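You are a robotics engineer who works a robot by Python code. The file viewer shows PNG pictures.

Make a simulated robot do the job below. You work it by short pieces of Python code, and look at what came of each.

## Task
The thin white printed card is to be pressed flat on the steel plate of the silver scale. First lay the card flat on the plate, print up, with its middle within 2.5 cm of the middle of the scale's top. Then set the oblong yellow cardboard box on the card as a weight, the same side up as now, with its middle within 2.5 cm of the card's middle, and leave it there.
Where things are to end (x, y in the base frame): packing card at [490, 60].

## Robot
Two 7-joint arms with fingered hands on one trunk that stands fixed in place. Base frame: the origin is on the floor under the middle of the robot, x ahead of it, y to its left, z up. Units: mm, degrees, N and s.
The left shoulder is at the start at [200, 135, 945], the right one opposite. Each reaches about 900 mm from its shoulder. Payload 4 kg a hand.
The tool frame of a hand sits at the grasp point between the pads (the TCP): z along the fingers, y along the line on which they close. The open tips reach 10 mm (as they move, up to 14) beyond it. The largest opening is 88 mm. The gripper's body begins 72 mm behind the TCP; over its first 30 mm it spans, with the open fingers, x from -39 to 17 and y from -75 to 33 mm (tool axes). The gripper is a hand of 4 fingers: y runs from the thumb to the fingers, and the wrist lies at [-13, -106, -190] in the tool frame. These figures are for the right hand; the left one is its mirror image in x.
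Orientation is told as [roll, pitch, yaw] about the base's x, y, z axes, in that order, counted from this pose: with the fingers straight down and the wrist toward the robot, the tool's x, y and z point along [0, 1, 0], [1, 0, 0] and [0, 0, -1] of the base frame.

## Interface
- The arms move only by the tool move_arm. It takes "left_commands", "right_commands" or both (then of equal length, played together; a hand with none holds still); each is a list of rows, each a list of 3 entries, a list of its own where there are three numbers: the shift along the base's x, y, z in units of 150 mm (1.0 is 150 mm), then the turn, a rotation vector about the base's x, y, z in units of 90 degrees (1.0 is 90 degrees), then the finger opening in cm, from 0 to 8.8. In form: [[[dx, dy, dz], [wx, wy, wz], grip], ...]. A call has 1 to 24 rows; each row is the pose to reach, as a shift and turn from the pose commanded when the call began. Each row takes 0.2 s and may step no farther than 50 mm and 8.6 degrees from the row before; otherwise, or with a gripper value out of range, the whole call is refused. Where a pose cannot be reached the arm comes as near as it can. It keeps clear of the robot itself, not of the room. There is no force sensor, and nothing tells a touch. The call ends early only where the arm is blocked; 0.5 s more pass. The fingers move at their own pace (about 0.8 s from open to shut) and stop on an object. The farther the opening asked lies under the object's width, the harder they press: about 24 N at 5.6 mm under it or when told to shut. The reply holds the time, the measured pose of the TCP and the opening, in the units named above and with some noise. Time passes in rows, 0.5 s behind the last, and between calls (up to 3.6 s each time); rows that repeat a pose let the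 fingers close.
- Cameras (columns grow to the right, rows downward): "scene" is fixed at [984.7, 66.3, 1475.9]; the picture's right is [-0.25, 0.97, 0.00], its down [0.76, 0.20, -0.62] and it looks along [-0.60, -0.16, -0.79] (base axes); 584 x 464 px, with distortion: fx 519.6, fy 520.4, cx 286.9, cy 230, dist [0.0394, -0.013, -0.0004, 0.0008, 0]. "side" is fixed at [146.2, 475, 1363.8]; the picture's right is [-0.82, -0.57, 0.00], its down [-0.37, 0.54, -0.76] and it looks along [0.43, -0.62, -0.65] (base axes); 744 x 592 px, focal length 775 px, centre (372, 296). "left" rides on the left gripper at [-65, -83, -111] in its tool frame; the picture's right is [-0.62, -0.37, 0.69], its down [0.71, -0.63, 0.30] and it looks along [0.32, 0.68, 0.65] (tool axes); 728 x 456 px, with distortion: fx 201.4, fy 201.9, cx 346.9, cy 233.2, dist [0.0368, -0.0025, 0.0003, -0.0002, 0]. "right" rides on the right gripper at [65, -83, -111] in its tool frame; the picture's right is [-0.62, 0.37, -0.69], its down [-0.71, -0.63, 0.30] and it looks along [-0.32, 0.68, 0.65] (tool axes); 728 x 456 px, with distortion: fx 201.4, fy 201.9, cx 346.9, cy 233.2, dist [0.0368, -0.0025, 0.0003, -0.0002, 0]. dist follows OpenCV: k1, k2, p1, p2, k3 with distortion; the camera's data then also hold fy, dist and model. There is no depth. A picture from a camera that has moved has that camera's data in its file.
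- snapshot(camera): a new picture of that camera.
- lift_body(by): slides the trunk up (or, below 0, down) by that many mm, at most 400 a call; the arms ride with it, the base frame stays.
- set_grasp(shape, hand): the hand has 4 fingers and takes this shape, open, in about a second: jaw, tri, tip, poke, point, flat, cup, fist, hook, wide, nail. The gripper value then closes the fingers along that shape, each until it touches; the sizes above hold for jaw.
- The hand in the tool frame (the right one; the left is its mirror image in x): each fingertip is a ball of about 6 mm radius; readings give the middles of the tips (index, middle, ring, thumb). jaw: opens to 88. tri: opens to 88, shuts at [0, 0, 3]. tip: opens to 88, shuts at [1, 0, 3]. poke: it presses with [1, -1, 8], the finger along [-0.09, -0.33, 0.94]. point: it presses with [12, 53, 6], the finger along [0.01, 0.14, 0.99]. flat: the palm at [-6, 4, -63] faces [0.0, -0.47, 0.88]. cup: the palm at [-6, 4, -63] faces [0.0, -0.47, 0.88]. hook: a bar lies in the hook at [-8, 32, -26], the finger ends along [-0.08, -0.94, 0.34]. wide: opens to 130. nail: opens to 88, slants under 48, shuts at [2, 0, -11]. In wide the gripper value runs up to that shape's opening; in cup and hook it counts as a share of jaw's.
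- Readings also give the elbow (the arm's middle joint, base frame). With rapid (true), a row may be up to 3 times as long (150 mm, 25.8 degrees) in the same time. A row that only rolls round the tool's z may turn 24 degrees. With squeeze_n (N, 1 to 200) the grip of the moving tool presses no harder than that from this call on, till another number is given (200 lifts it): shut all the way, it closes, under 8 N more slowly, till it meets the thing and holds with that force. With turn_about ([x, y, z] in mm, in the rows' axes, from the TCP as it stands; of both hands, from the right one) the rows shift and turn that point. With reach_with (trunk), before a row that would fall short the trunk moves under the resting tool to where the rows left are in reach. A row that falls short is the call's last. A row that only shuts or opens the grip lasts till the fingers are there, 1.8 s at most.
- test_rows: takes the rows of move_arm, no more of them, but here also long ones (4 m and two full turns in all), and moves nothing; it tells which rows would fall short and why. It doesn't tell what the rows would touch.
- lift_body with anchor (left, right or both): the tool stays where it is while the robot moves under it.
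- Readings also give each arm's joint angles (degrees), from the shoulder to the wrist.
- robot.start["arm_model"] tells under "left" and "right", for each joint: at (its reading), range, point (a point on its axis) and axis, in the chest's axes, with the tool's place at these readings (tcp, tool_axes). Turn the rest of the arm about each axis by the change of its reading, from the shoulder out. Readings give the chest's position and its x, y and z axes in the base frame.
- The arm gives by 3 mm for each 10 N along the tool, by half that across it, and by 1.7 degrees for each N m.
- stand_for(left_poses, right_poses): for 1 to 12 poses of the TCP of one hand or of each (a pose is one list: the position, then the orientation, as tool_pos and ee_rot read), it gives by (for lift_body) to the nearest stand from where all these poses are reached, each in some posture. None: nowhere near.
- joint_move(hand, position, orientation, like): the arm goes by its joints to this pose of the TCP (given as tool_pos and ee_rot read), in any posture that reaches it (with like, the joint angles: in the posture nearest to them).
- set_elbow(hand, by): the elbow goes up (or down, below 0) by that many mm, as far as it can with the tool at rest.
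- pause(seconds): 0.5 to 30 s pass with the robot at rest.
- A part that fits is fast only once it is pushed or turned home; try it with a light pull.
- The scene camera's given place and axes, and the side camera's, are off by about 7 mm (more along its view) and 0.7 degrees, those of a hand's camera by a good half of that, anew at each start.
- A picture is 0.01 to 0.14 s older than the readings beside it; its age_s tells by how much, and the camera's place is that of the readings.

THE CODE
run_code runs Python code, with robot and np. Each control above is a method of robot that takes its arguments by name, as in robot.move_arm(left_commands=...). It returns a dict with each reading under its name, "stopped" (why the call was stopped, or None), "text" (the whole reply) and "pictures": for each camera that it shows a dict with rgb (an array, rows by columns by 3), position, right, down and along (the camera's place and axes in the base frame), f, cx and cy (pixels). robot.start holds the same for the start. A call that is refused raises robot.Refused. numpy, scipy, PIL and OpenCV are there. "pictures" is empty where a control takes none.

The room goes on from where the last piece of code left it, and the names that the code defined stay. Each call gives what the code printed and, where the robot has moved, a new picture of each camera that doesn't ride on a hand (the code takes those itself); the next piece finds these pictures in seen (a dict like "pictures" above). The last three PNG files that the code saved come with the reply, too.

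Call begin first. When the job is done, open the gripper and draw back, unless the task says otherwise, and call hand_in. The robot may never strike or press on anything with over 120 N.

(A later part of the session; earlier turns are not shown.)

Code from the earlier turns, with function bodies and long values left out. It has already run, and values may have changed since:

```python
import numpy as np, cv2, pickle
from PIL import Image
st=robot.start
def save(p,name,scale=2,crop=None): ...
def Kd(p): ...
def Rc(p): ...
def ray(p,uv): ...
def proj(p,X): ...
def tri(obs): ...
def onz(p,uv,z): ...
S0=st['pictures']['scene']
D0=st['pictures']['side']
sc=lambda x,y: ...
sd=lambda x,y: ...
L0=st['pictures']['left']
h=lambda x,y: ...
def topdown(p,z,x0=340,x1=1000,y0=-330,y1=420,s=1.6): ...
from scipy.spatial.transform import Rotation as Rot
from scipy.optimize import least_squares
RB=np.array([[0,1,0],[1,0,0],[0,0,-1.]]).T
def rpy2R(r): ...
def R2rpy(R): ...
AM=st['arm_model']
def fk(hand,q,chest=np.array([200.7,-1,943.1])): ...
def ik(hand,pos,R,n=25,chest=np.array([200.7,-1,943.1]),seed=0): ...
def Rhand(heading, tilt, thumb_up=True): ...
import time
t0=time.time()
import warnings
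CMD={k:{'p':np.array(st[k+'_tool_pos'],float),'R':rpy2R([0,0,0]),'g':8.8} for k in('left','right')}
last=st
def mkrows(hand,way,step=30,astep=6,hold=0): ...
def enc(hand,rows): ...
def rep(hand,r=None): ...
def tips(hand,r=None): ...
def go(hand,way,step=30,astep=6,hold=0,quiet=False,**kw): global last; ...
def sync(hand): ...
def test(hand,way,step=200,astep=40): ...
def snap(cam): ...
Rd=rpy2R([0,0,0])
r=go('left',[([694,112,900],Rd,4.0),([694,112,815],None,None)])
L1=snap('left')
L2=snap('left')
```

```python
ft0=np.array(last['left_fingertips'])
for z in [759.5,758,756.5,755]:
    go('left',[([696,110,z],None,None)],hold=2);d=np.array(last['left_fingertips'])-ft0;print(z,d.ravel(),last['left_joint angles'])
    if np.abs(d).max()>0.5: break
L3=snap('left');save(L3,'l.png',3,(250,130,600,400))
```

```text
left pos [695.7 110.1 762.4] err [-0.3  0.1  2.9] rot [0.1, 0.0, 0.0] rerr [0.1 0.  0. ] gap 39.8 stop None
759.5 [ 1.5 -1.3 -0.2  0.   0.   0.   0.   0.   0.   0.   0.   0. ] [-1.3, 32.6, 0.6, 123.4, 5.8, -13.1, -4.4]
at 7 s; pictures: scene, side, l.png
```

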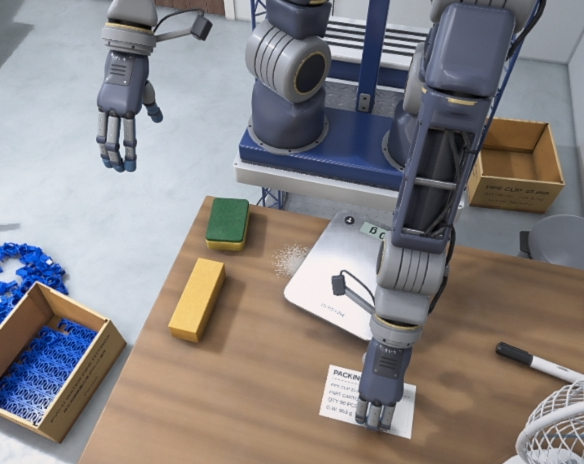

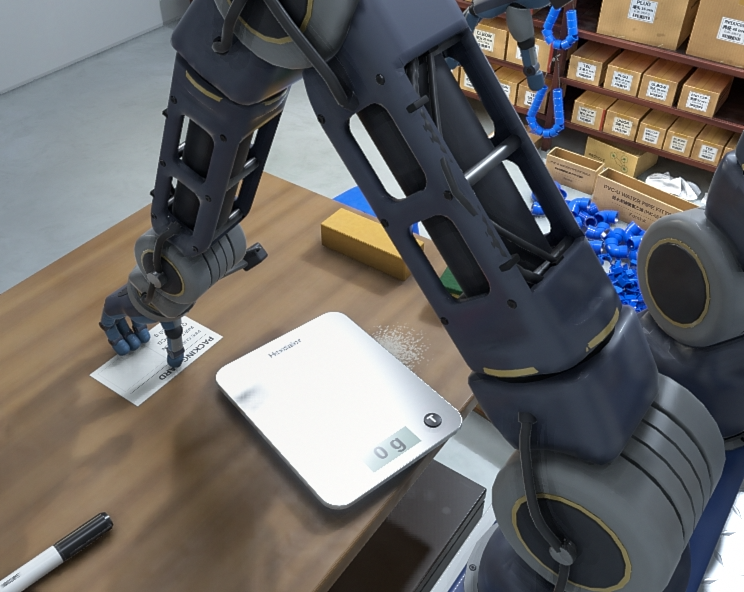

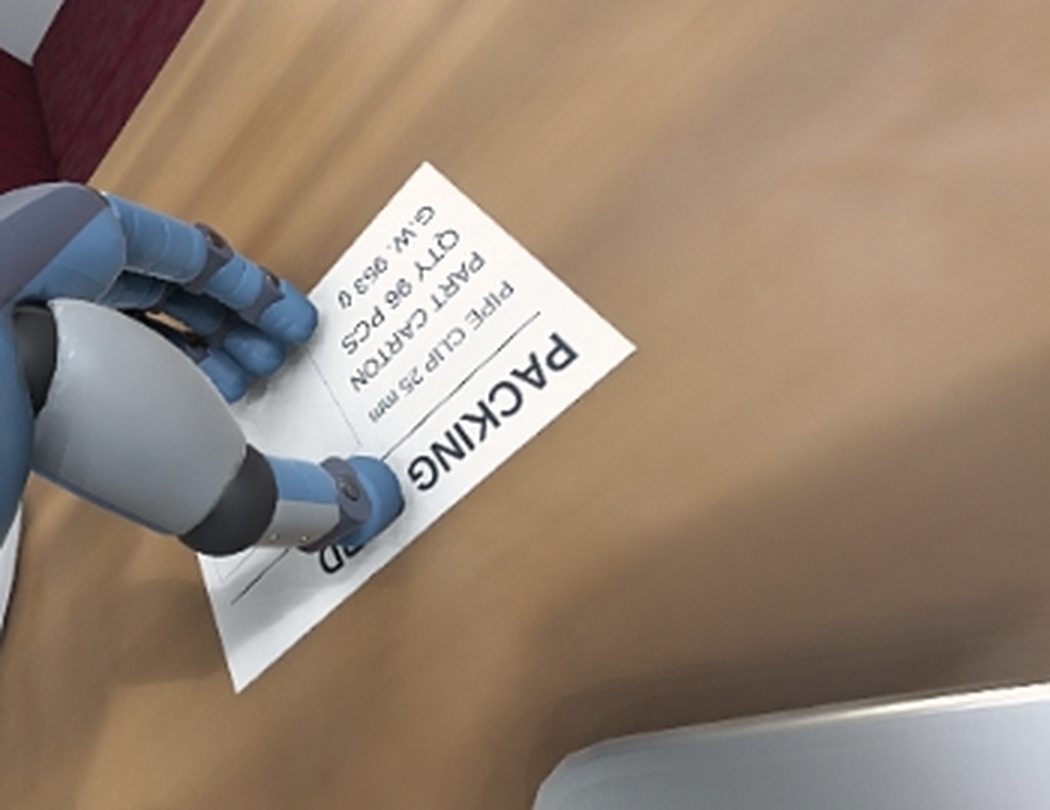

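```python
Rs=rpy2R([0,1.5,0])
print(Rs@np.array([0,-25.5,1.8]),Rs@np.array([-6,25.7,3.8]))
Rs=rpy2R([0,-1.5,0])
print(Rs@np.array([0,-25.5,1.8]),Rs@np.array([-6,25.7,3.8]))
go('left',[([696,110,757.5],Rs,None)],hold=2);print((np.array(last['left_fingertips'])-ft0).ravel())
go('left',[([711,95,757.5],None,None)],step=4);print((np.array(last['left_fingertips'])-ft0).ravel())
L3=snap('left');save(L3,'l.png',3,(250,130,600,400))
```

```text
[-25.5   0.   -1.1] [25.6 -6.  -4.5]
[-25.4   0.   -2.5] [25.8 -6.  -3.1]
left pos [696.7 109.  760.7] err [ 0.7 -1.   3.2] rot [-0.1, -1.3, 0.0] rerr [-0.1  0.2 -0. ] gap 39.9 stop None
[ 1.   0.4  0.5  0.   0.   0.   0.   0.   0.  -0.2 -1.1  0.5]
left pos [712.   94.6 760.6] err [ 1.  -0.4  3.1] rot [-0.2, -1.2, 0.0] rerr [-0.2  0.3 -0. ] gap 40.4 stop None
[ 1.   0.4  0.5  0.   0.   0.   0.   0.   0.  -1.  -1.4  1.7]
at 9 s; pictures: scene, side, l.png
```

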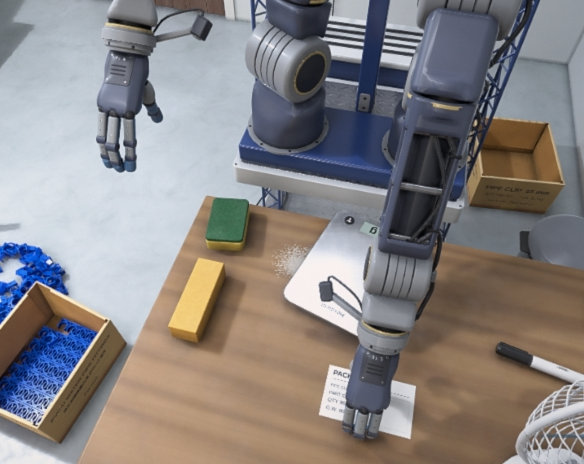

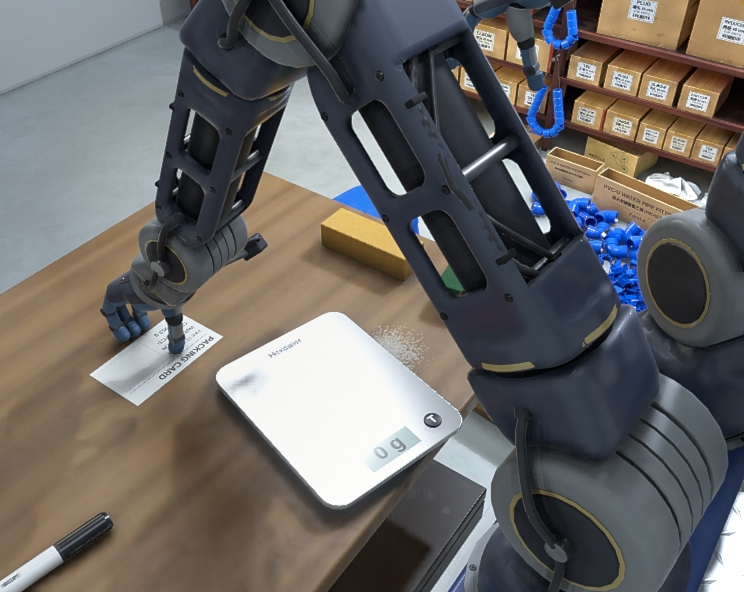

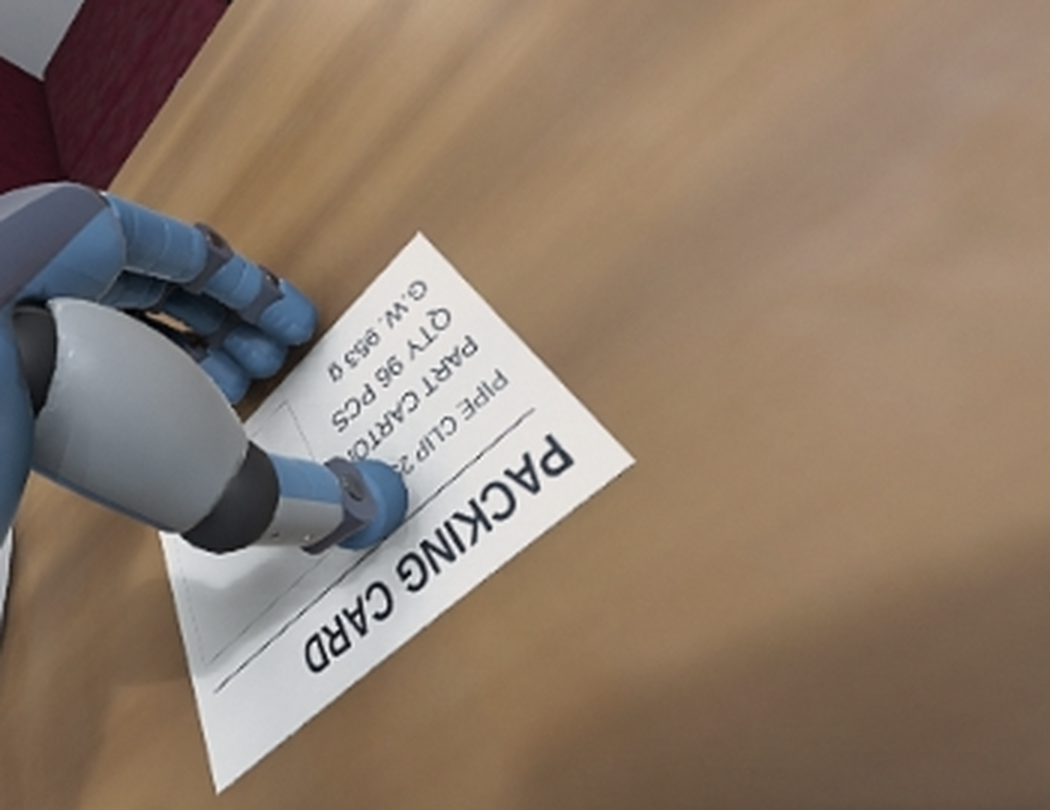

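```python
def fitquad(p,corners,half=3.0,frac=(0.08,0.92),skip={}):
    """subpixel corners of a bright quad; lines are fitted in undistorted coordinates"""
    from scipy.ndimage import map_coordinates
    g=p['rgb'][...,2].astype(float);K,d=Kd(p);C=np.array(corners,float);cen=C.mean(0);lines=[]
    for i in range(4):
        a,b=C[i],C[(i+1)%4];t=(b-a)/np.linalg.norm(b-a);n=np.array([-t[1],t[0]]);n*=np.sign(n@(a-cen))
        f0,f1=skip.get(i,frac);E=[]
        for s in np.linspace(f0,f1,40):
            q=a+(b-a)*s;o=np.arange(-half,half+.01,.25);v=map_coordinates(g,[q[1]+o*n[1],q[0]+o*n[0]],order=1)
            if v[:3].mean()-v[-3:].mean()<40: continue
            dv=np.maximum(-np.diff(v),0)**2;E.append(q+n*((o[:-1]+.125)@dv/dv.sum()))
        U=cv2.undistortPointsIter(np.array(E)[:,None],K,d,None,None,(3,100,1e-9))[:,0]
        vx,vy,x0,y0=cv2.fitLine((U*200).astype(np.float32),cv2.DIST_HUBER,0.3,.001,.001).ravel()
        lines.append(np.cross([x0/200,y0/200,1],[x0/200+vx,y0/200+vy,1]))
    out=[]
    for i in range(4):
        x=np.cross(lines[i-1],lines[i]);x=x/x[2]
        out.append(cv2.projectPoints(x[None],np.zeros(3),np.zeros(3),K,d)[0][0,0])
    return np.array(out)
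c3=lambda x,y:(250+(x+.5)/3-.5,130+(y+.5)/3-.5)
card0=np.array([[662.5,46.5,750],[662.5,173.5,750],[738.7,173.5,750],[738.7,46.5,750]])
Q={}
for nm,p,cs in [('L0',L0,[h(972,390),h(866,487),h(823,442),h(913,353)]),('L1',L1,[h(975,523),h(747,704),proj(L1,card0[2])[0],h(846,411)]),('L2',L2,[c3(629,345),c3(238,685),proj(L2,card0[2])[0],c3(424,161)]),('L3',L3,[c3(635,461),c3(217,795),proj(L3,card0[2])[0],c3(420,232)])]:
    Q[nm]=(p,fitquad(p,cs));print(nm,p['position'],Q[nm][1].ravel())
    for z in (744,747,750):
        X=np.array([onz(p,u,z) for u in Q[nm][1]]);print('   ',z,X[:,:2].ravel(),np.linalg.norm(X[0]-X[1]).round(1),np.linalg.norm(X[0]-X[3]).round(1))
for i in (0,1,3): print(tri([(p,q[i]) for p,q in Q.values()]))
for nm,p,cs in [('S',S0,[sc(809,583),sc(1068,647),sc(1052,806),sc(777,733)]),('D',D0,[sd(558,492),sd(345,665),sd(224,587),sd(440,427)])]:
    q=fitquad(p,cs);X=np.array([onz(p,u,750) for u in q]);print(nm,X[:,:2].ravel(),np.linalg.norm(X-np.roll(X,1,0),axis=1))
print(last['text'])
```

```text
L0 [ 455.6  133.1 1153.8] [486.4 194.5 433.1 242.7 411.2 220.7 455.6 176.4]
    744 [667.5  44.7 667.4 174.1 745.5 174.  745.1  44.7] 129.4 77.7
    747 [665.9  45.4 665.8 173.8 743.4 173.7 743.   45.4] 128.4 77.1
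    750 [664.4  46.  664.3 173.5 741.3 173.4 740.9  46. ] 127.5 76.5
L1 [611.   47.  926.4] [487.2 261.3 372.3 351.6 343.5 285.2 422.  205.3]
    744 [664.6  46.6 665.1 178.5 744.3 178.2 743.7  46.4] 131.8 79.1
    747 [663.7  46.7 664.2 176.3 742.1 176.  741.5  46.4] 129.7 77.8
    750 [662.8  46.7 663.3 174.2 740.  173.9 739.3  46.4] 127.5 76.5
L2 [611.6  43.2 873.8] [459.5 244.5 328.8 358.1 306.5 280.  390.9 183.1]
    744 [665.9  45.8 666.3 178.9 746.2 178.6 745.8  45.5] 133.1 79.9
    747 [664.7  45.7 665.1 175.8 743.1 175.5 742.7  45.4] 130.1 78.1
    750 [663.4  45.7 663.8 172.6 740.  172.3 739.6  45.4] 127.0 76.2
L3 [625.5  30.4 871.2] [461.4 283.2 321.8 394.5 301.8 303.1 389.3 206.7]
    744 [665.   47.6 665.6 181.9 745.7 181.8 745.5  47.3] 134.4 80.5
    747 [664.1  47.2 664.6 178.4 742.8 178.3 742.7  46.9] 131.2 78.6
    750 [663.2  46.7 663.7 174.8 740.  174.7 739.9  46.5] 128.0 76.7
(array([662.3,  46.3, 752.9]), [0.6, 0.5, 0.7, 0.1])
(array([663.5, 173.4, 750.6]), [0.4, 0.5, 1.0, 0.5])
(array([740.2,  46.1, 749.7]), [0.7, 0.6, 0.7, 0.5])
S [658.3  45.4 658.2 171.4 733.9 171.6 734.1  45.5] [ 75.8 126.   75.6 126.1]
D [652.1  45.3 653.2 173.5 730.6 172.7 729.4  44.4] [ 77.3 128.2  77.4 128.3]
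t: 9.4
left_tool_pos: [712.0, 94.6, 760.6]
left_ee_rot: [-0.2, -1.2, 0.0]
left_finger_gap: 40.4
left_shape: jaw
left_fingertips: [[-5.1, 26.1, 4.3], [8.8, 25.9, 2.9], [23.0, 25.8, 0.1], [-0.8, -26.9, 3.5]]
left_joint angles: [-4.6, 34.0, -0.9, 120.9, 8.2, -13.2, -4.6]
left_elbow: [431.8, 117.4, 1227.8]
right_tool_pos: [508.9, -264.3, 991.8]
right_ee_rot: [0.0, 0.1, 0.0]
right_finger_gap: 88.0
right_shape: jaw
right_fingertips: [[4.8, 49.1, 2.0], [-9.7, 49.9, 2.8], [-23.0, 49.3, 0.1], [0.3, -49.4, 0.8]]
right_joint angles: [32.7, -14.2, -2.0, 132.7, 35.6, 35.2, -59.6]
right_elbow: [155.8, -105.7, 1306.1]
left joints allow a turn about the tool's z of: [220.0, -200.0]
trunk travel left (down, up): [-400.0, 370.0]
chest position: [200.8, -1.1, 943.2]
chest axes: [[1.0, 0.0, -0.001], [0.0, 1.0, 0.0001], [0.001, -0.0001, 1.0]]
at 9 s; pictures: none, as the robot has not moved
```

```python
cardL=np.array([[663.3,46.3,750],[663.6,173.3,750],[739.8,173.1,750],[739.5,46.1,750]])
def campos(p,X=cardL):
    q=fitquad(p,proj(p,X),half=4,skip={1:(0.05,0.45),2:(0.68,0.95)})
    A=np.zeros((3,3));b=np.zeros(3)
    for i in (0,1,3):
        o,v=ray(p,q[i]);M=np.eye(3)-np.outer(v,v);A+=M;b+=M@X[i]
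    return np.linalg.solve(A,b)
go('left',[([711,95,770],None,None),([696,110,770],None,None)],step=8,quiet=True)
for z in [766,764,762,760,758,756,754]:
    go('left',[([696,110,z],None,None)],hold=2,quiet=True);p=snap('left')
    print(z,'read',last['left_tool_pos'],last['left_ee_rot'],'cam',campos(p)-Rs@np.array([-65,-83,-111]),np.array(last['left_fingertips']).ravel())
save(p,'l.png',3,(250,130,600,400))
```

```text
766 read [696.7, 109.1, 766.6] [-0.2, -1.5, 0.0] cam [696.4 109.5 766.8] [ -5.1  26.1   4.3   8.8  25.9   2.9  23.   25.8   0.1  -0.8 -25.6   3.1]
764 read [696.6, 109.3, 764.9] [-0.2, -1.5, 0.0] cam [696.1 109.2 764.7] [ -5.1  26.1   4.3   8.8  25.9   2.9  23.   25.8   0.1  -0.8 -25.6   3.1]
762 read [695.7, 109.8, 762.2] [-0.2, -1.5, 0.0] cam [695.9 109.9 762.8] [ -5.1  26.1   4.3   8.8  25.9   2.9  23.   25.8   0.1  -0.8 -25.6   3.1]
760 read [695.7, 110.0, 761.9] [-0.1, -1.5, 0.1] cam [695.9 109.6 761.6] [ -5.1  26.1   4.3   8.8  25.9   2.9  23.   25.8   0.1  -0.8 -25.6   3.1]
758 read [696.3, 109.6, 761.7] [-0.2, -1.4, 0.1] cam [697.1 109.9 761.6] [ -5.1  26.1   4.3   8.8  25.9   2.9  23.   25.8   0.1   0.1 -27.1   3.1]
756 read [697.4, 109.1, 760.9] [-0.2, -1.3, 0.1] cam [697.6 109.5 761.7] [ -5.1  26.1   4.3   8.8  25.9   2.9  23.   25.8   0.1   0.1 -26.8   2. ]
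754 read [696.9, 109.1, 760.6] [-0.2, -1.2, 0.1] cam [697.2 109.5 761.7] [ -5.1  26.1   4.3   8.8  25.9   2.9  23.   25.8   0.1   0.1 -26.8   2. ]
at 16 s; pictures: scene, side, l.png
```

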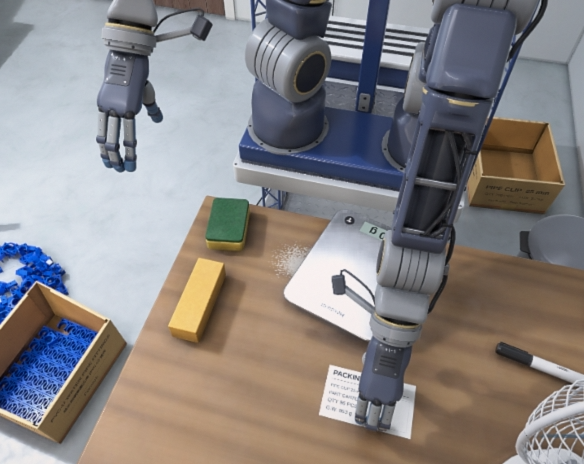

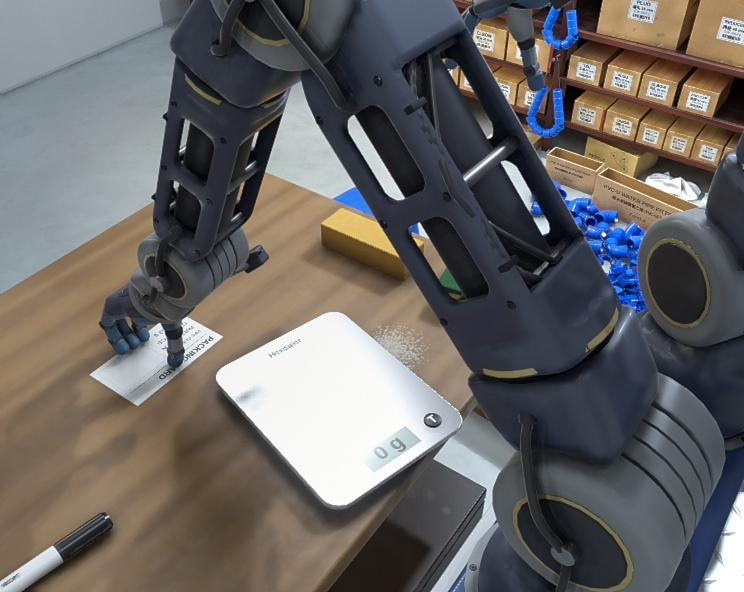

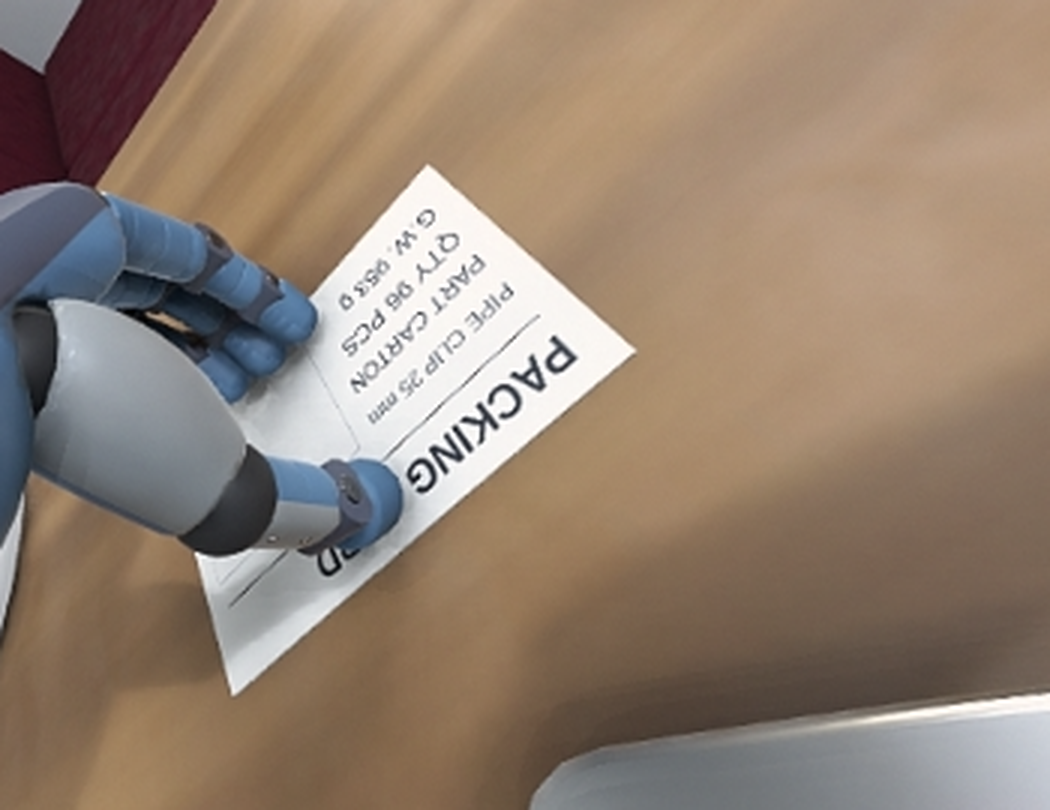

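```python
def cardpose(p,X,z=750,skip={1:(0.05,0.45),2:(0.68,0.95)},half=4):
    q=fitquad(p,proj(p,X),half=half,skip=skip)
    return np.array([onz(p,u,z) for u in q])
def seg_card(p,z,box,s=2.0,thr=None):
    im=topdown(p,z,*box,s=s)
    return im
ims=[]
go('left',[([696,100,754],None,None)],step=2.5);p=snap('left');ims.append(topdown(p,750,620,780,0,200,2.5));print(np.array(last['left_fingertips']).ravel())
go('left',[([696,100,760],None,None)],step=2.5)
go('left',[([696,90,760],None,None)],step=2.5);p=snap('left');ims.append(topdown(p,750,620,780,0,200,2.5));print(np.array(last['left_fingertips']).ravel())
Image.fromarray(np.hstack(ims)).save('l.png')
```

```text
left pos [697.  101.6 760.5] err [1.  1.6 6.5] rot [0.1, -1.1, -0.1] rerr [ 0.1  0.4 -0.1] gap 39.1 stop None
[ -5.1  26.1   4.3   8.8  25.9   2.9  23.   25.8   0.1   4.9 -26.6   3.1]
left pos [695.   99.6 760.7] err [-1.  -0.4  0.7] rot [-0.1, -1.4, 0.0] rerr [-0.1  0.1 -0. ] gap 39.1 stop None
left pos [696.   88.4 762. ] err [ 0.  -1.6  2. ] rot [0.0, -1.5, 0.0] rerr [ 0. -0.  0.] gap 41.2 stop None
[ -5.1  26.1   4.3   8.8  25.9   2.9  23.   25.8   0.1   1.2 -27.6   2.5]
at 19 s; pictures: scene, side, l.png
```

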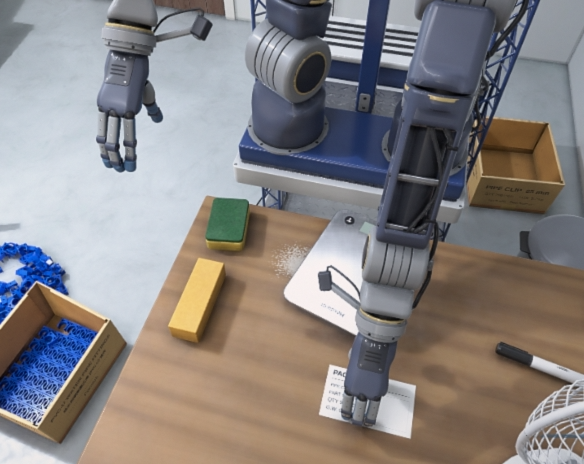

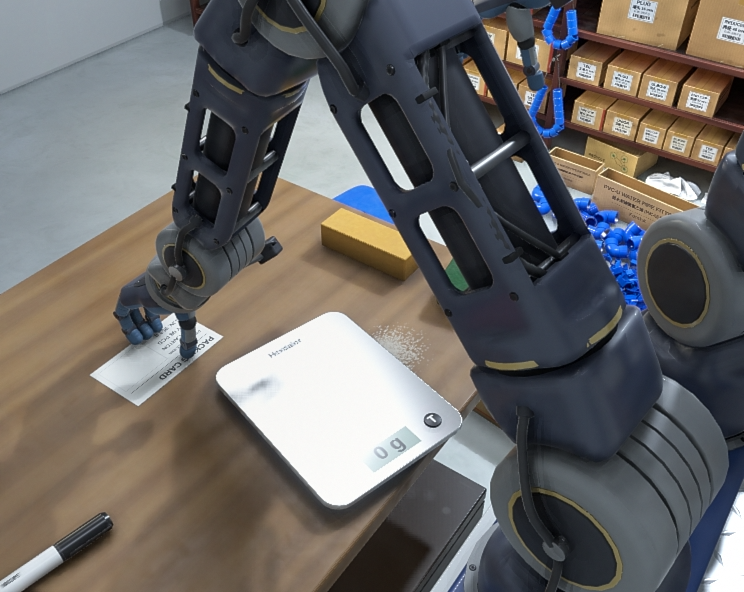

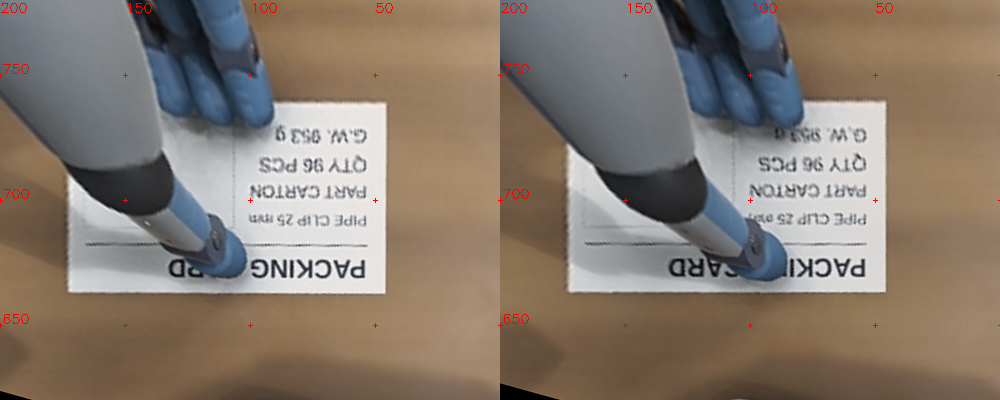

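```python
go('left',[([696,90,775],None,None),([660,100,830],Rd,8.8)],step=15)
for sh in ['flat']:
    last=robot.set_grasp(shape=sh,hand='left');print(last['text'])
p=snap('left');save(p,'l.png',2)
```

```text
left pos [660.1  99.6 830.9] err [ 0.1 -0.4  0.9] rot [-0.2, -0.2, 0.0] rerr [-0.2 -0.2 -0. ] gap 86.1 stop None
t: 21.9
left_tool_pos: [660.4, 99.6, 830.5]
left_ee_rot: [-0.2, -0.1, 0.1]
left_finger_gap: 0.0
left_shape: flat
left_fingertips: [[-8.7, 79.3, -18.0], [8.5, 84.7, -12.6], [27.6, 79.0, -17.5], [-39.5, 42.4, -37.5]]
left_joint angles: [-7.0, 19.2, -3.9, 129.0, 9.5, -5.4, -6.0]
left_elbow: [350.8, 120.9, 1271.9]
right_tool_pos: [509.1, -264.3, 991.8]
right_ee_rot: [0.0, 0.1, 0.0]
right_finger_gap: 88.0
right_shape: jaw
right_fingertips: [[4.8, 49.1, 2.0], [-9.7, 49.9, 2.8], [-23.0, 49.3, 0.1], [0.3, -49.4, 0.8]]
right_joint angles: [32.7, -14.2, -2.0, 132.7, 35.6, 35.2, -59.6]
right_elbow: [154.9, -106.7, 1304.5]
trunk travel left (down, up): [-400.0, 370.0]
chest position: [200.9, -1.2, 943.1]
chest axes: [[1.0, 0.0, -0.0012], [0.0, 1.0, 0.0001], [0.0012, -0.0001, 1.0]]
at 22 s; pictures: scene, side, l.png
```

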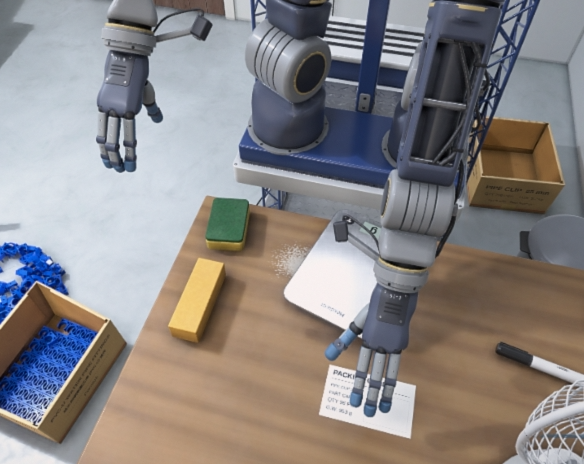

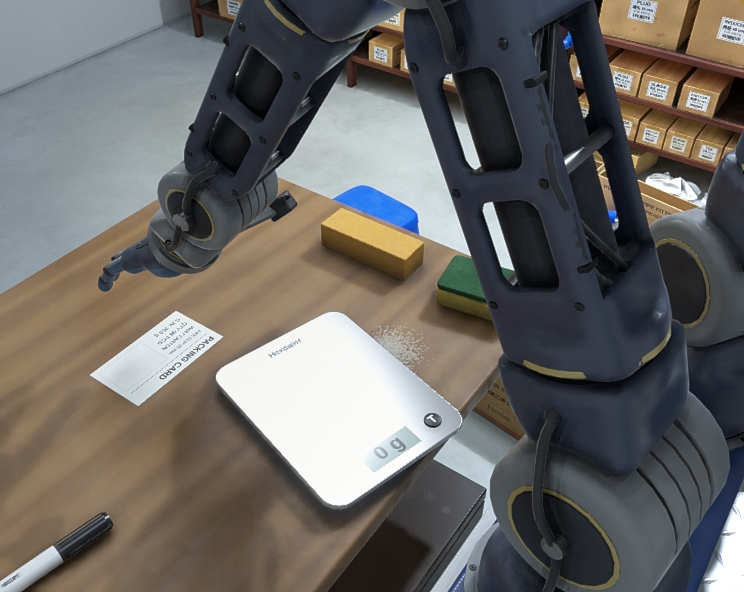

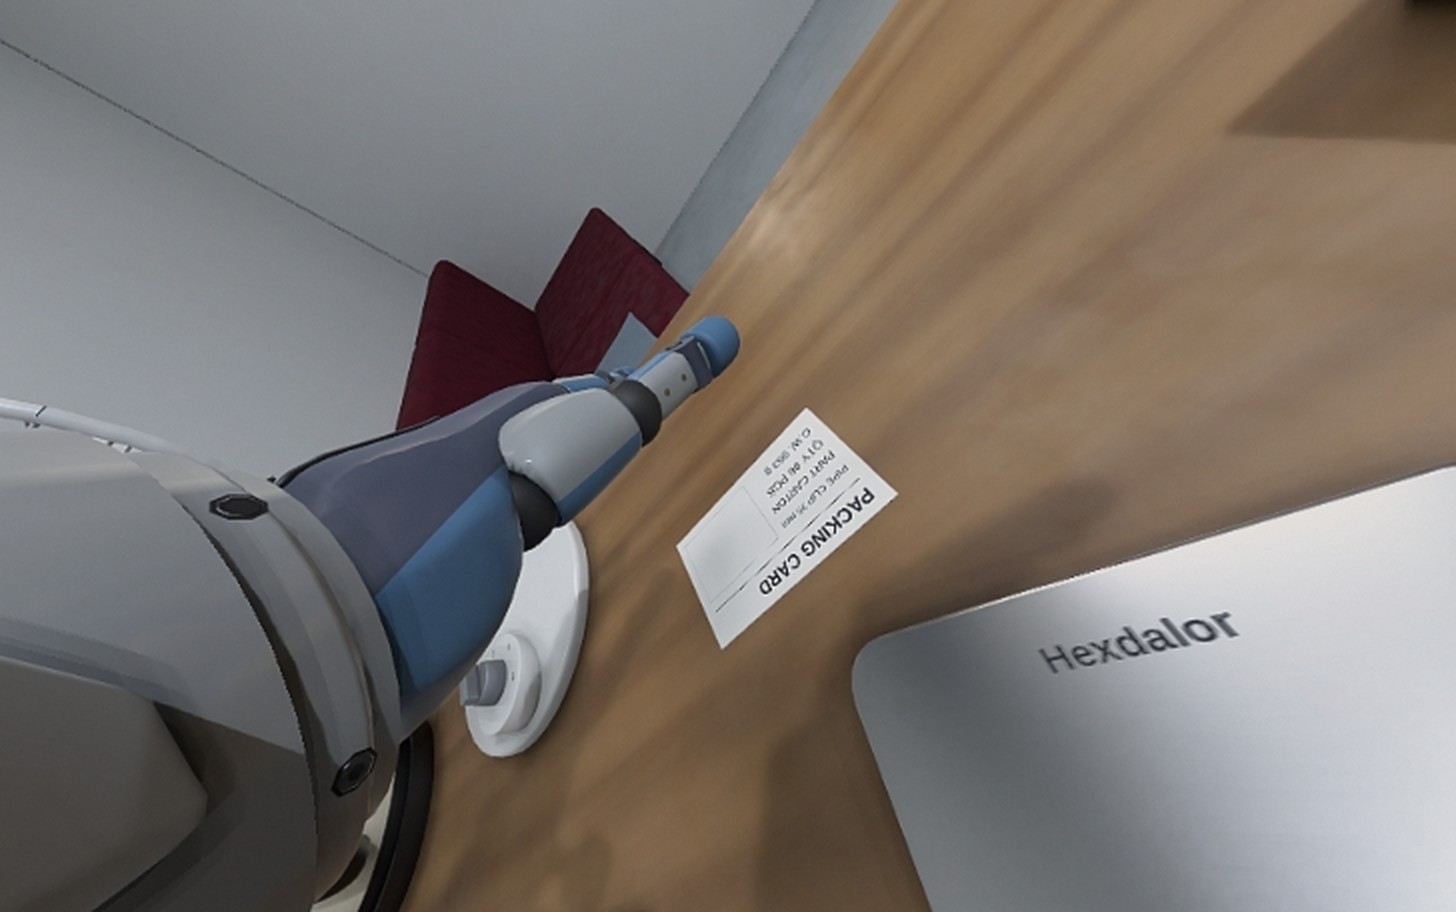

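```python
CMD['left']['g']=8.8
go('left',[([618,101,790],None,None),([618,101,750],None,None)],step=15);print(np.array(last['left_fingertips']).ravel())
ims=[]
for z in [745,742,739]:
    go('left',[([618,101,z],None,None)],hold=1);print(z,np.array(last['left_fingertips']).ravel())
go('left',[([618,91,739],None,None)],step=2.5);print(np.array(last['left_fingertips']).ravel());print(tips('left'))
p=snap('left');save(p,'l.png',2);Image.fromarray(topdown(p,750,620,780,0,200,4)).save('t.png')
```

```text
left pos [617.5 100.6 751.4] err [-0.5 -0.4  1.4] rot [-0.2, -0.2, 0.1] rerr [-0.2 -0.2  0.1] gap 0.0 stop None
[ -9.6  80.8 -21.2   9.   88.4 -17.   27.   82.7 -20.1 -33.6  46.6 -39.4]
left pos [617.2 100.  745.8] err [-0.8 -1.   0.8] rot [-0.2, -0.2, 0.0] rerr [-0.2 -0.2 -0. ] gap 0.0 stop None
745 [ -9.6  80.8 -21.2   9.   88.4 -17.   27.   82.7 -20.1 -33.6  46.6 -39.4]
left pos [618.5  99.5 742.6] err [ 0.5 -1.5  0.6] rot [-0.2, -0.2, 0.0] rerr [-0.2 -0.2 -0. ] gap 0.0 stop None
742 [ -9.6  80.8 -21.2   9.   88.4 -17.   27.   82.7 -20.1 -33.6  46.6 -39.4]
left pos [617.1 100.9 738.7] err [-0.9 -0.1 -0.3] rot [-0.1, -0.1, 0.1] rerr [-0.1 -0.1  0.1] gap 0.0 stop None
739 [ -9.6  80.8 -21.2   9.   88.4 -17.   27.   82.7 -20.1 -33.6  46.6 -39.4]
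left pos [618.6  91.3 739.1] err [0.6 0.3 0.1] rot [-0.2, -0.1, 0.1] rerr [-0.2 -0.1  0.1] gap 0.0 stop None
[ -9.6  80.8 -21.2   9.   88.4 -17.   27.   82.7 -20.1 -33.6  46.6 -39.4]
[[699.4  81.9 760.5]
 [707.  100.5 756.2]
 [701.2 118.5 759.2]
 [665.2  57.9 778.7]]
at 27 s; pictures: scene, side, l.png, t.png
```

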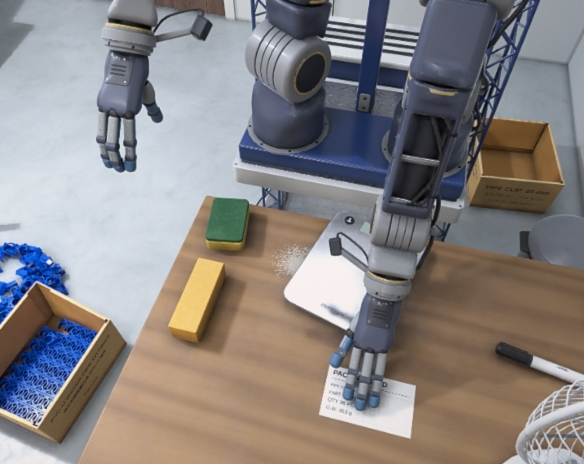

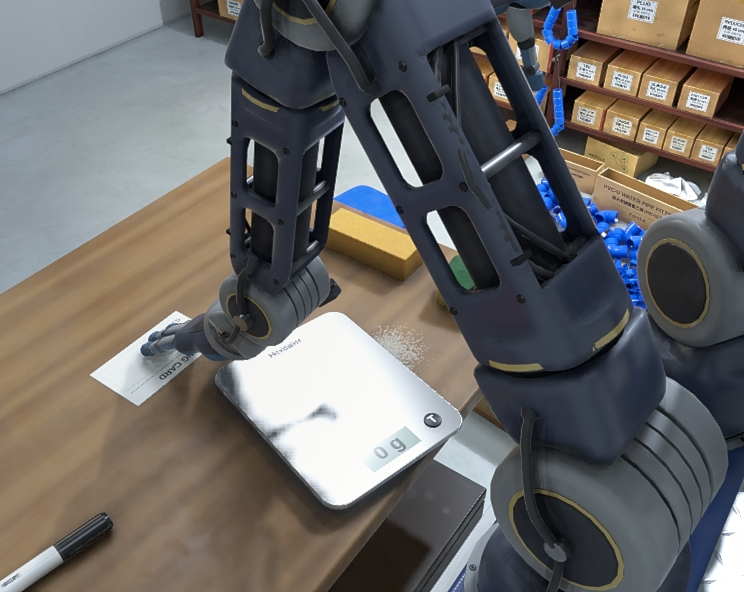

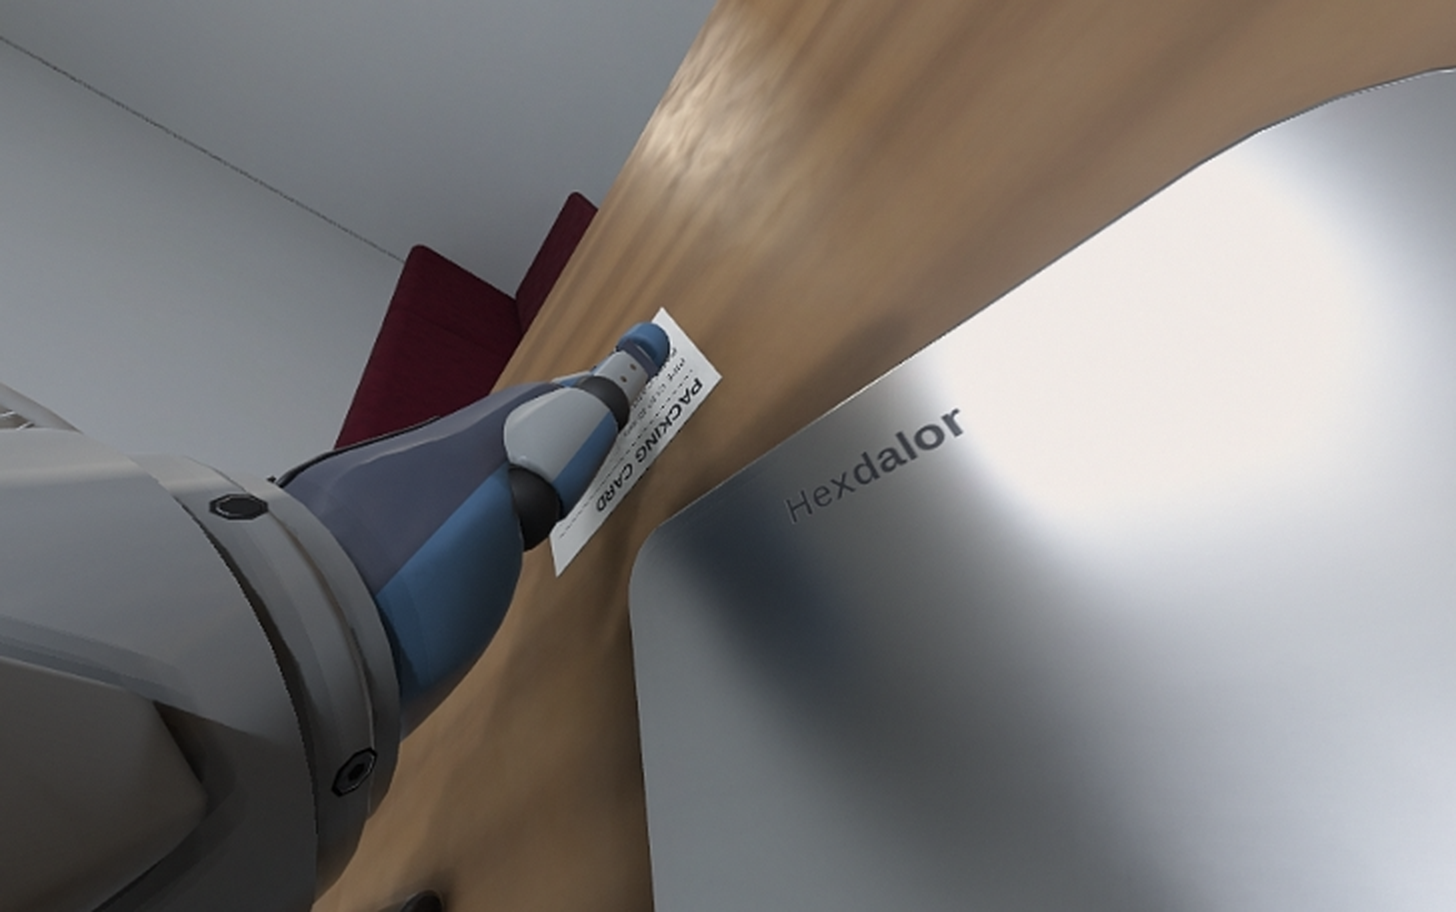

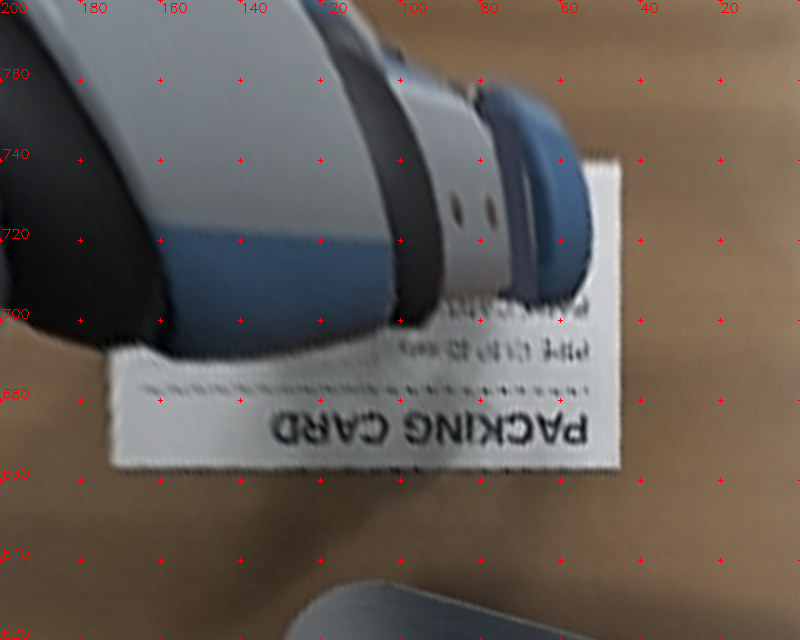

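```python
go('left',[([618,91,743],None,None),([615,101,743],None,None)],step=5,quiet=True)
for z in [737,735,733]:
    go('left',[([615,101,z],None,None)],hold=1);print(z,np.array(last['left_fingertips']).ravel())
go('left',[([615,89,733],None,None)],step=2.5);print(np.array(last['left_fingertips']).ravel());print(tips('left'))
p=snap('left');Image.fromarray(topdown(p,750,620,780,0,200,4)).save('t.png')
```

```text
left pos [615.9 101.2 737.3] err [0.9 0.2 0.3] rot [-0.1, -0.3, 0.1] rerr [-0.1 -0.3  0.1] gap 0.0 stop None
737 [ -9.6  80.8 -21.2   9.2  90.5 -17.5  27.   82.7 -20.1 -33.6  46.6 -39.4]
left pos [615.5 101.1 736.1] err [0.5 0.1 1.1] rot [-0.2, -0.4, 0.1] rerr [-0.2 -0.4  0.1] gap 0.0 stop None
735 [ -9.6  80.8 -21.2   9.3  92.  -18.3  27.   82.7 -20.1 -33.6  46.6 -39.4]
left pos [616.1 100.5 735.9] err [ 1.1 -0.5  2.9] rot [-0.1, -0.7, 0.1] rerr [-0.1 -0.7  0.1] gap 0.0 stop None
733 [ -9.6  80.8 -21.2   9.1  90.2 -18.1  27.   82.7 -20.1 -33.6  46.6 -39.4]
left pos [617.3  89.8 736.4] err [2.3 0.8 3.4] rot [0.2, -0.9, 0.3] rerr [ 0.2 -0.9  0.3] gap 0.0 stop None
[ -9.6  80.8 -21.2   8.4  89.9 -17.1  27.   82.7 -20.1 -33.6  46.6 -39.4]
[[697.8  80.5 758.8]
 [706.9  98.6 754.9]
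 [699.5 117.2 757.9]
 [663.5  56.3 776.4]]
at 31 s; pictures: scene, side, t.png
```

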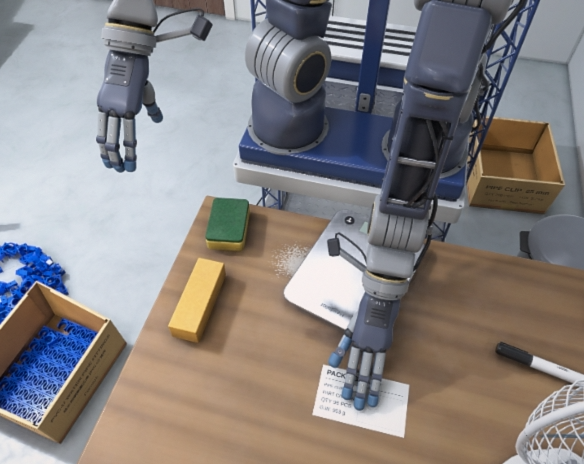

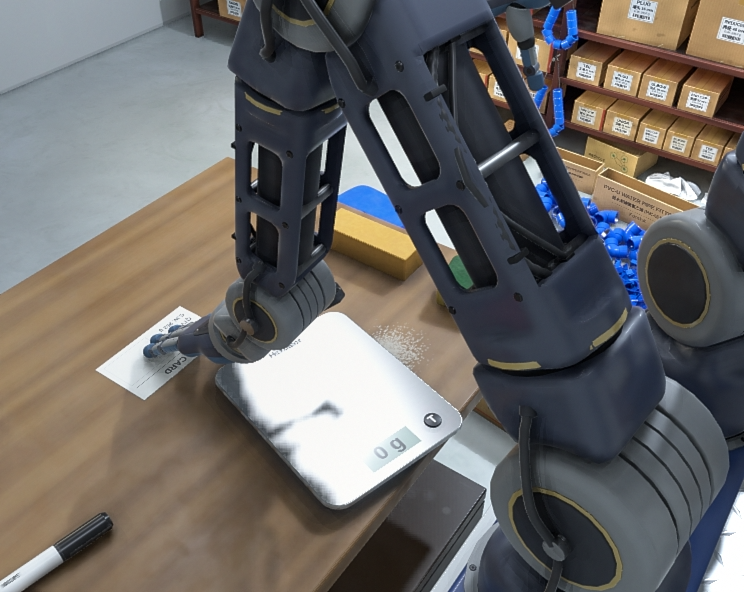

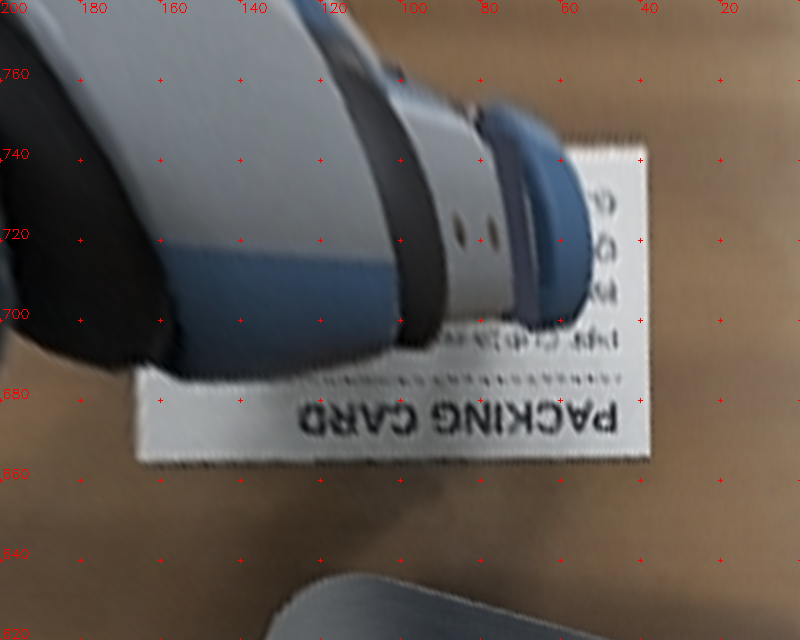

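```python
def findcard(p,z=750,box=(560,900,-340,220),s=2.0,thr=170):
    x0,x1,y0,y1=box
    im=topdown(p,z,x0,x1,y0,y1,s)
    hsv=cv2.cvtColor(im,cv2.COLOR_RGB2HSV);m=((hsv[...,1]<40)&(hsv[...,2]>thr)).astype(np.uint8)
    return im,m
go('left',[([640,64,735],None,None)],step=4);print(np.array(last['left_fingertips']).ravel());print(tips('left')[1])
a=topdown(snap('scene'),750,620,860,-100,200,3);b=topdown(snap('left'),750,620,860,-100,200,3)
Image.fromarray(np.hstack([a,b])).save('t.png')
```

```text
left pos [640.9  63.3 737.3] err [ 0.9 -0.7  2.3] rot [0.2, -0.8, 0.2] rerr [ 0.2 -0.8  0.2] gap 0.0 stop None
[ -9.6  80.8 -21.2   9.1  88.5 -14.6  27.   82.7 -20.1 -33.6  46.6 -39.4]
[729.2  72.7 753.2]
at 34 s; pictures: scene, side, t.png
```

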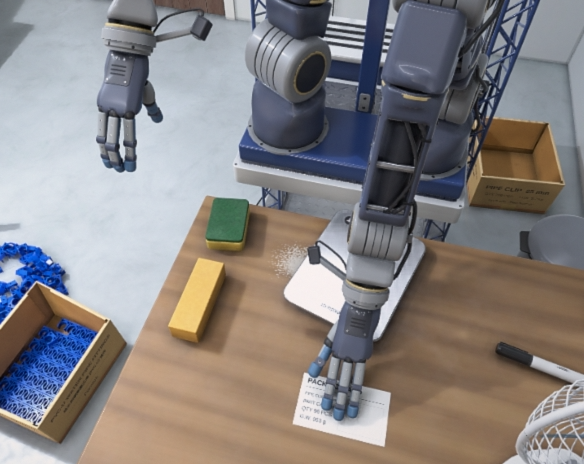

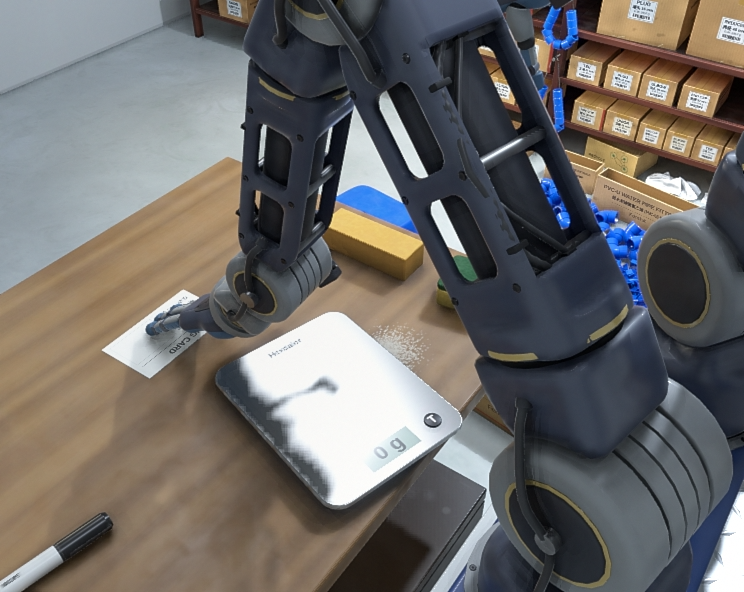

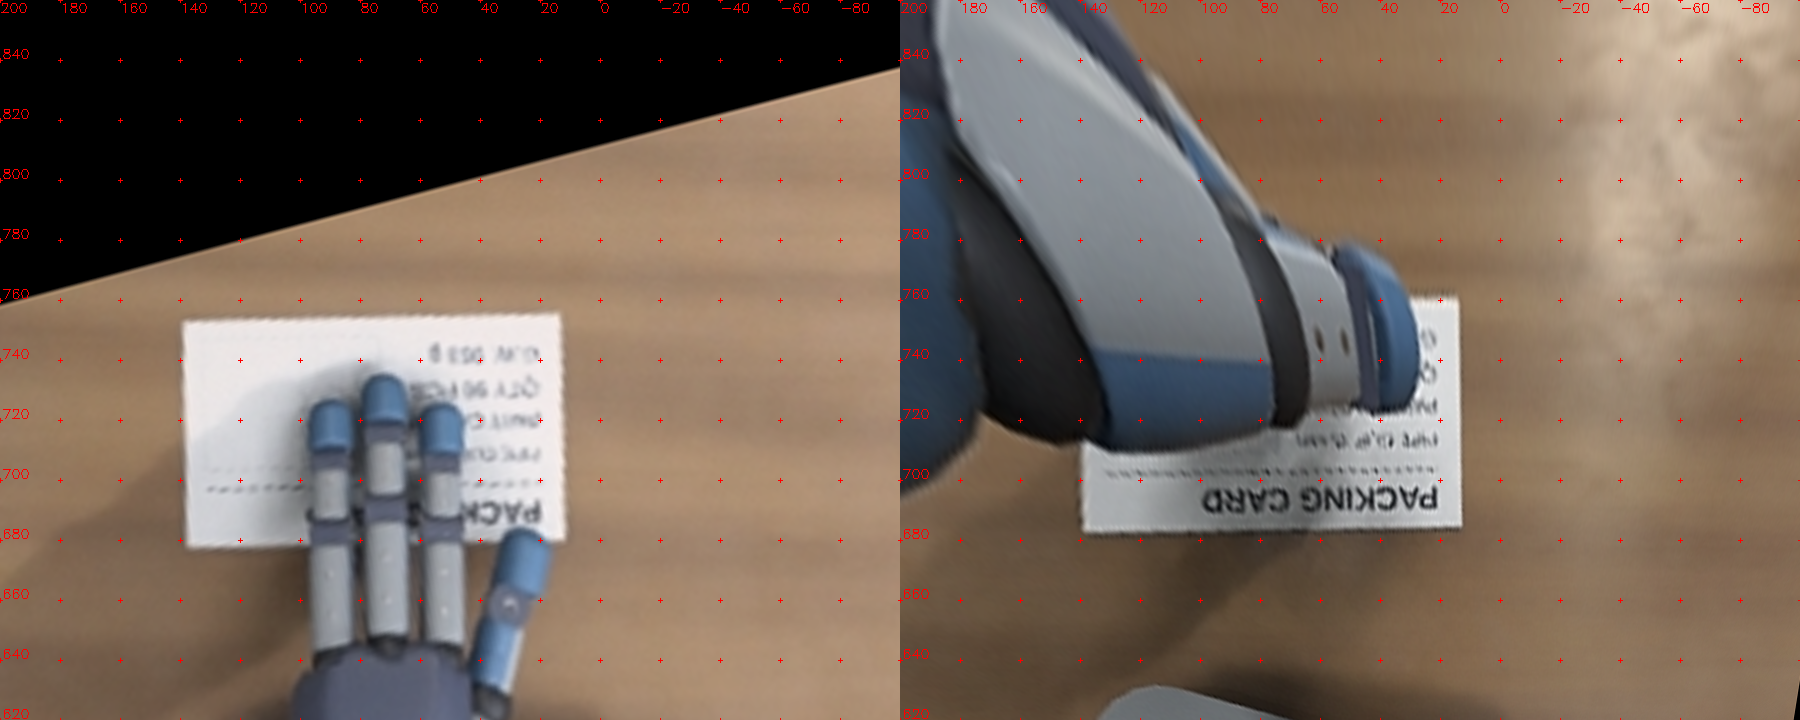

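```python
go('left',[([690,0,735.5],None,None),([690,-90,735.5],None,None)],step=6);print(np.array(last['left_fingertips']).ravel());print(tips('left')[1])
a=topdown(snap('scene'),750,620,860,-280,20,3);pl=snap('left');b=topdown(pl,750,620,860,-280,20,3)
Image.fromarray(np.hstack([a,b])).save('t.png');save(pl,'l.png',1.5)
```

```text
left pos [691.1 -91.2 737.4] err [ 1.1 -1.2  1.9] rot [0.2, -0.6, 0.1] rerr [ 0.2 -0.6  0.1] gap 0.0 stop None
[ -9.6  80.8 -21.2  10.2  89.6 -15.8  27.   82.7 -20.1 -33.6  46.6 -39.4]
[780.5 -80.9 754.2]
at 40 s; pictures: scene, side, t.png, l.png
```

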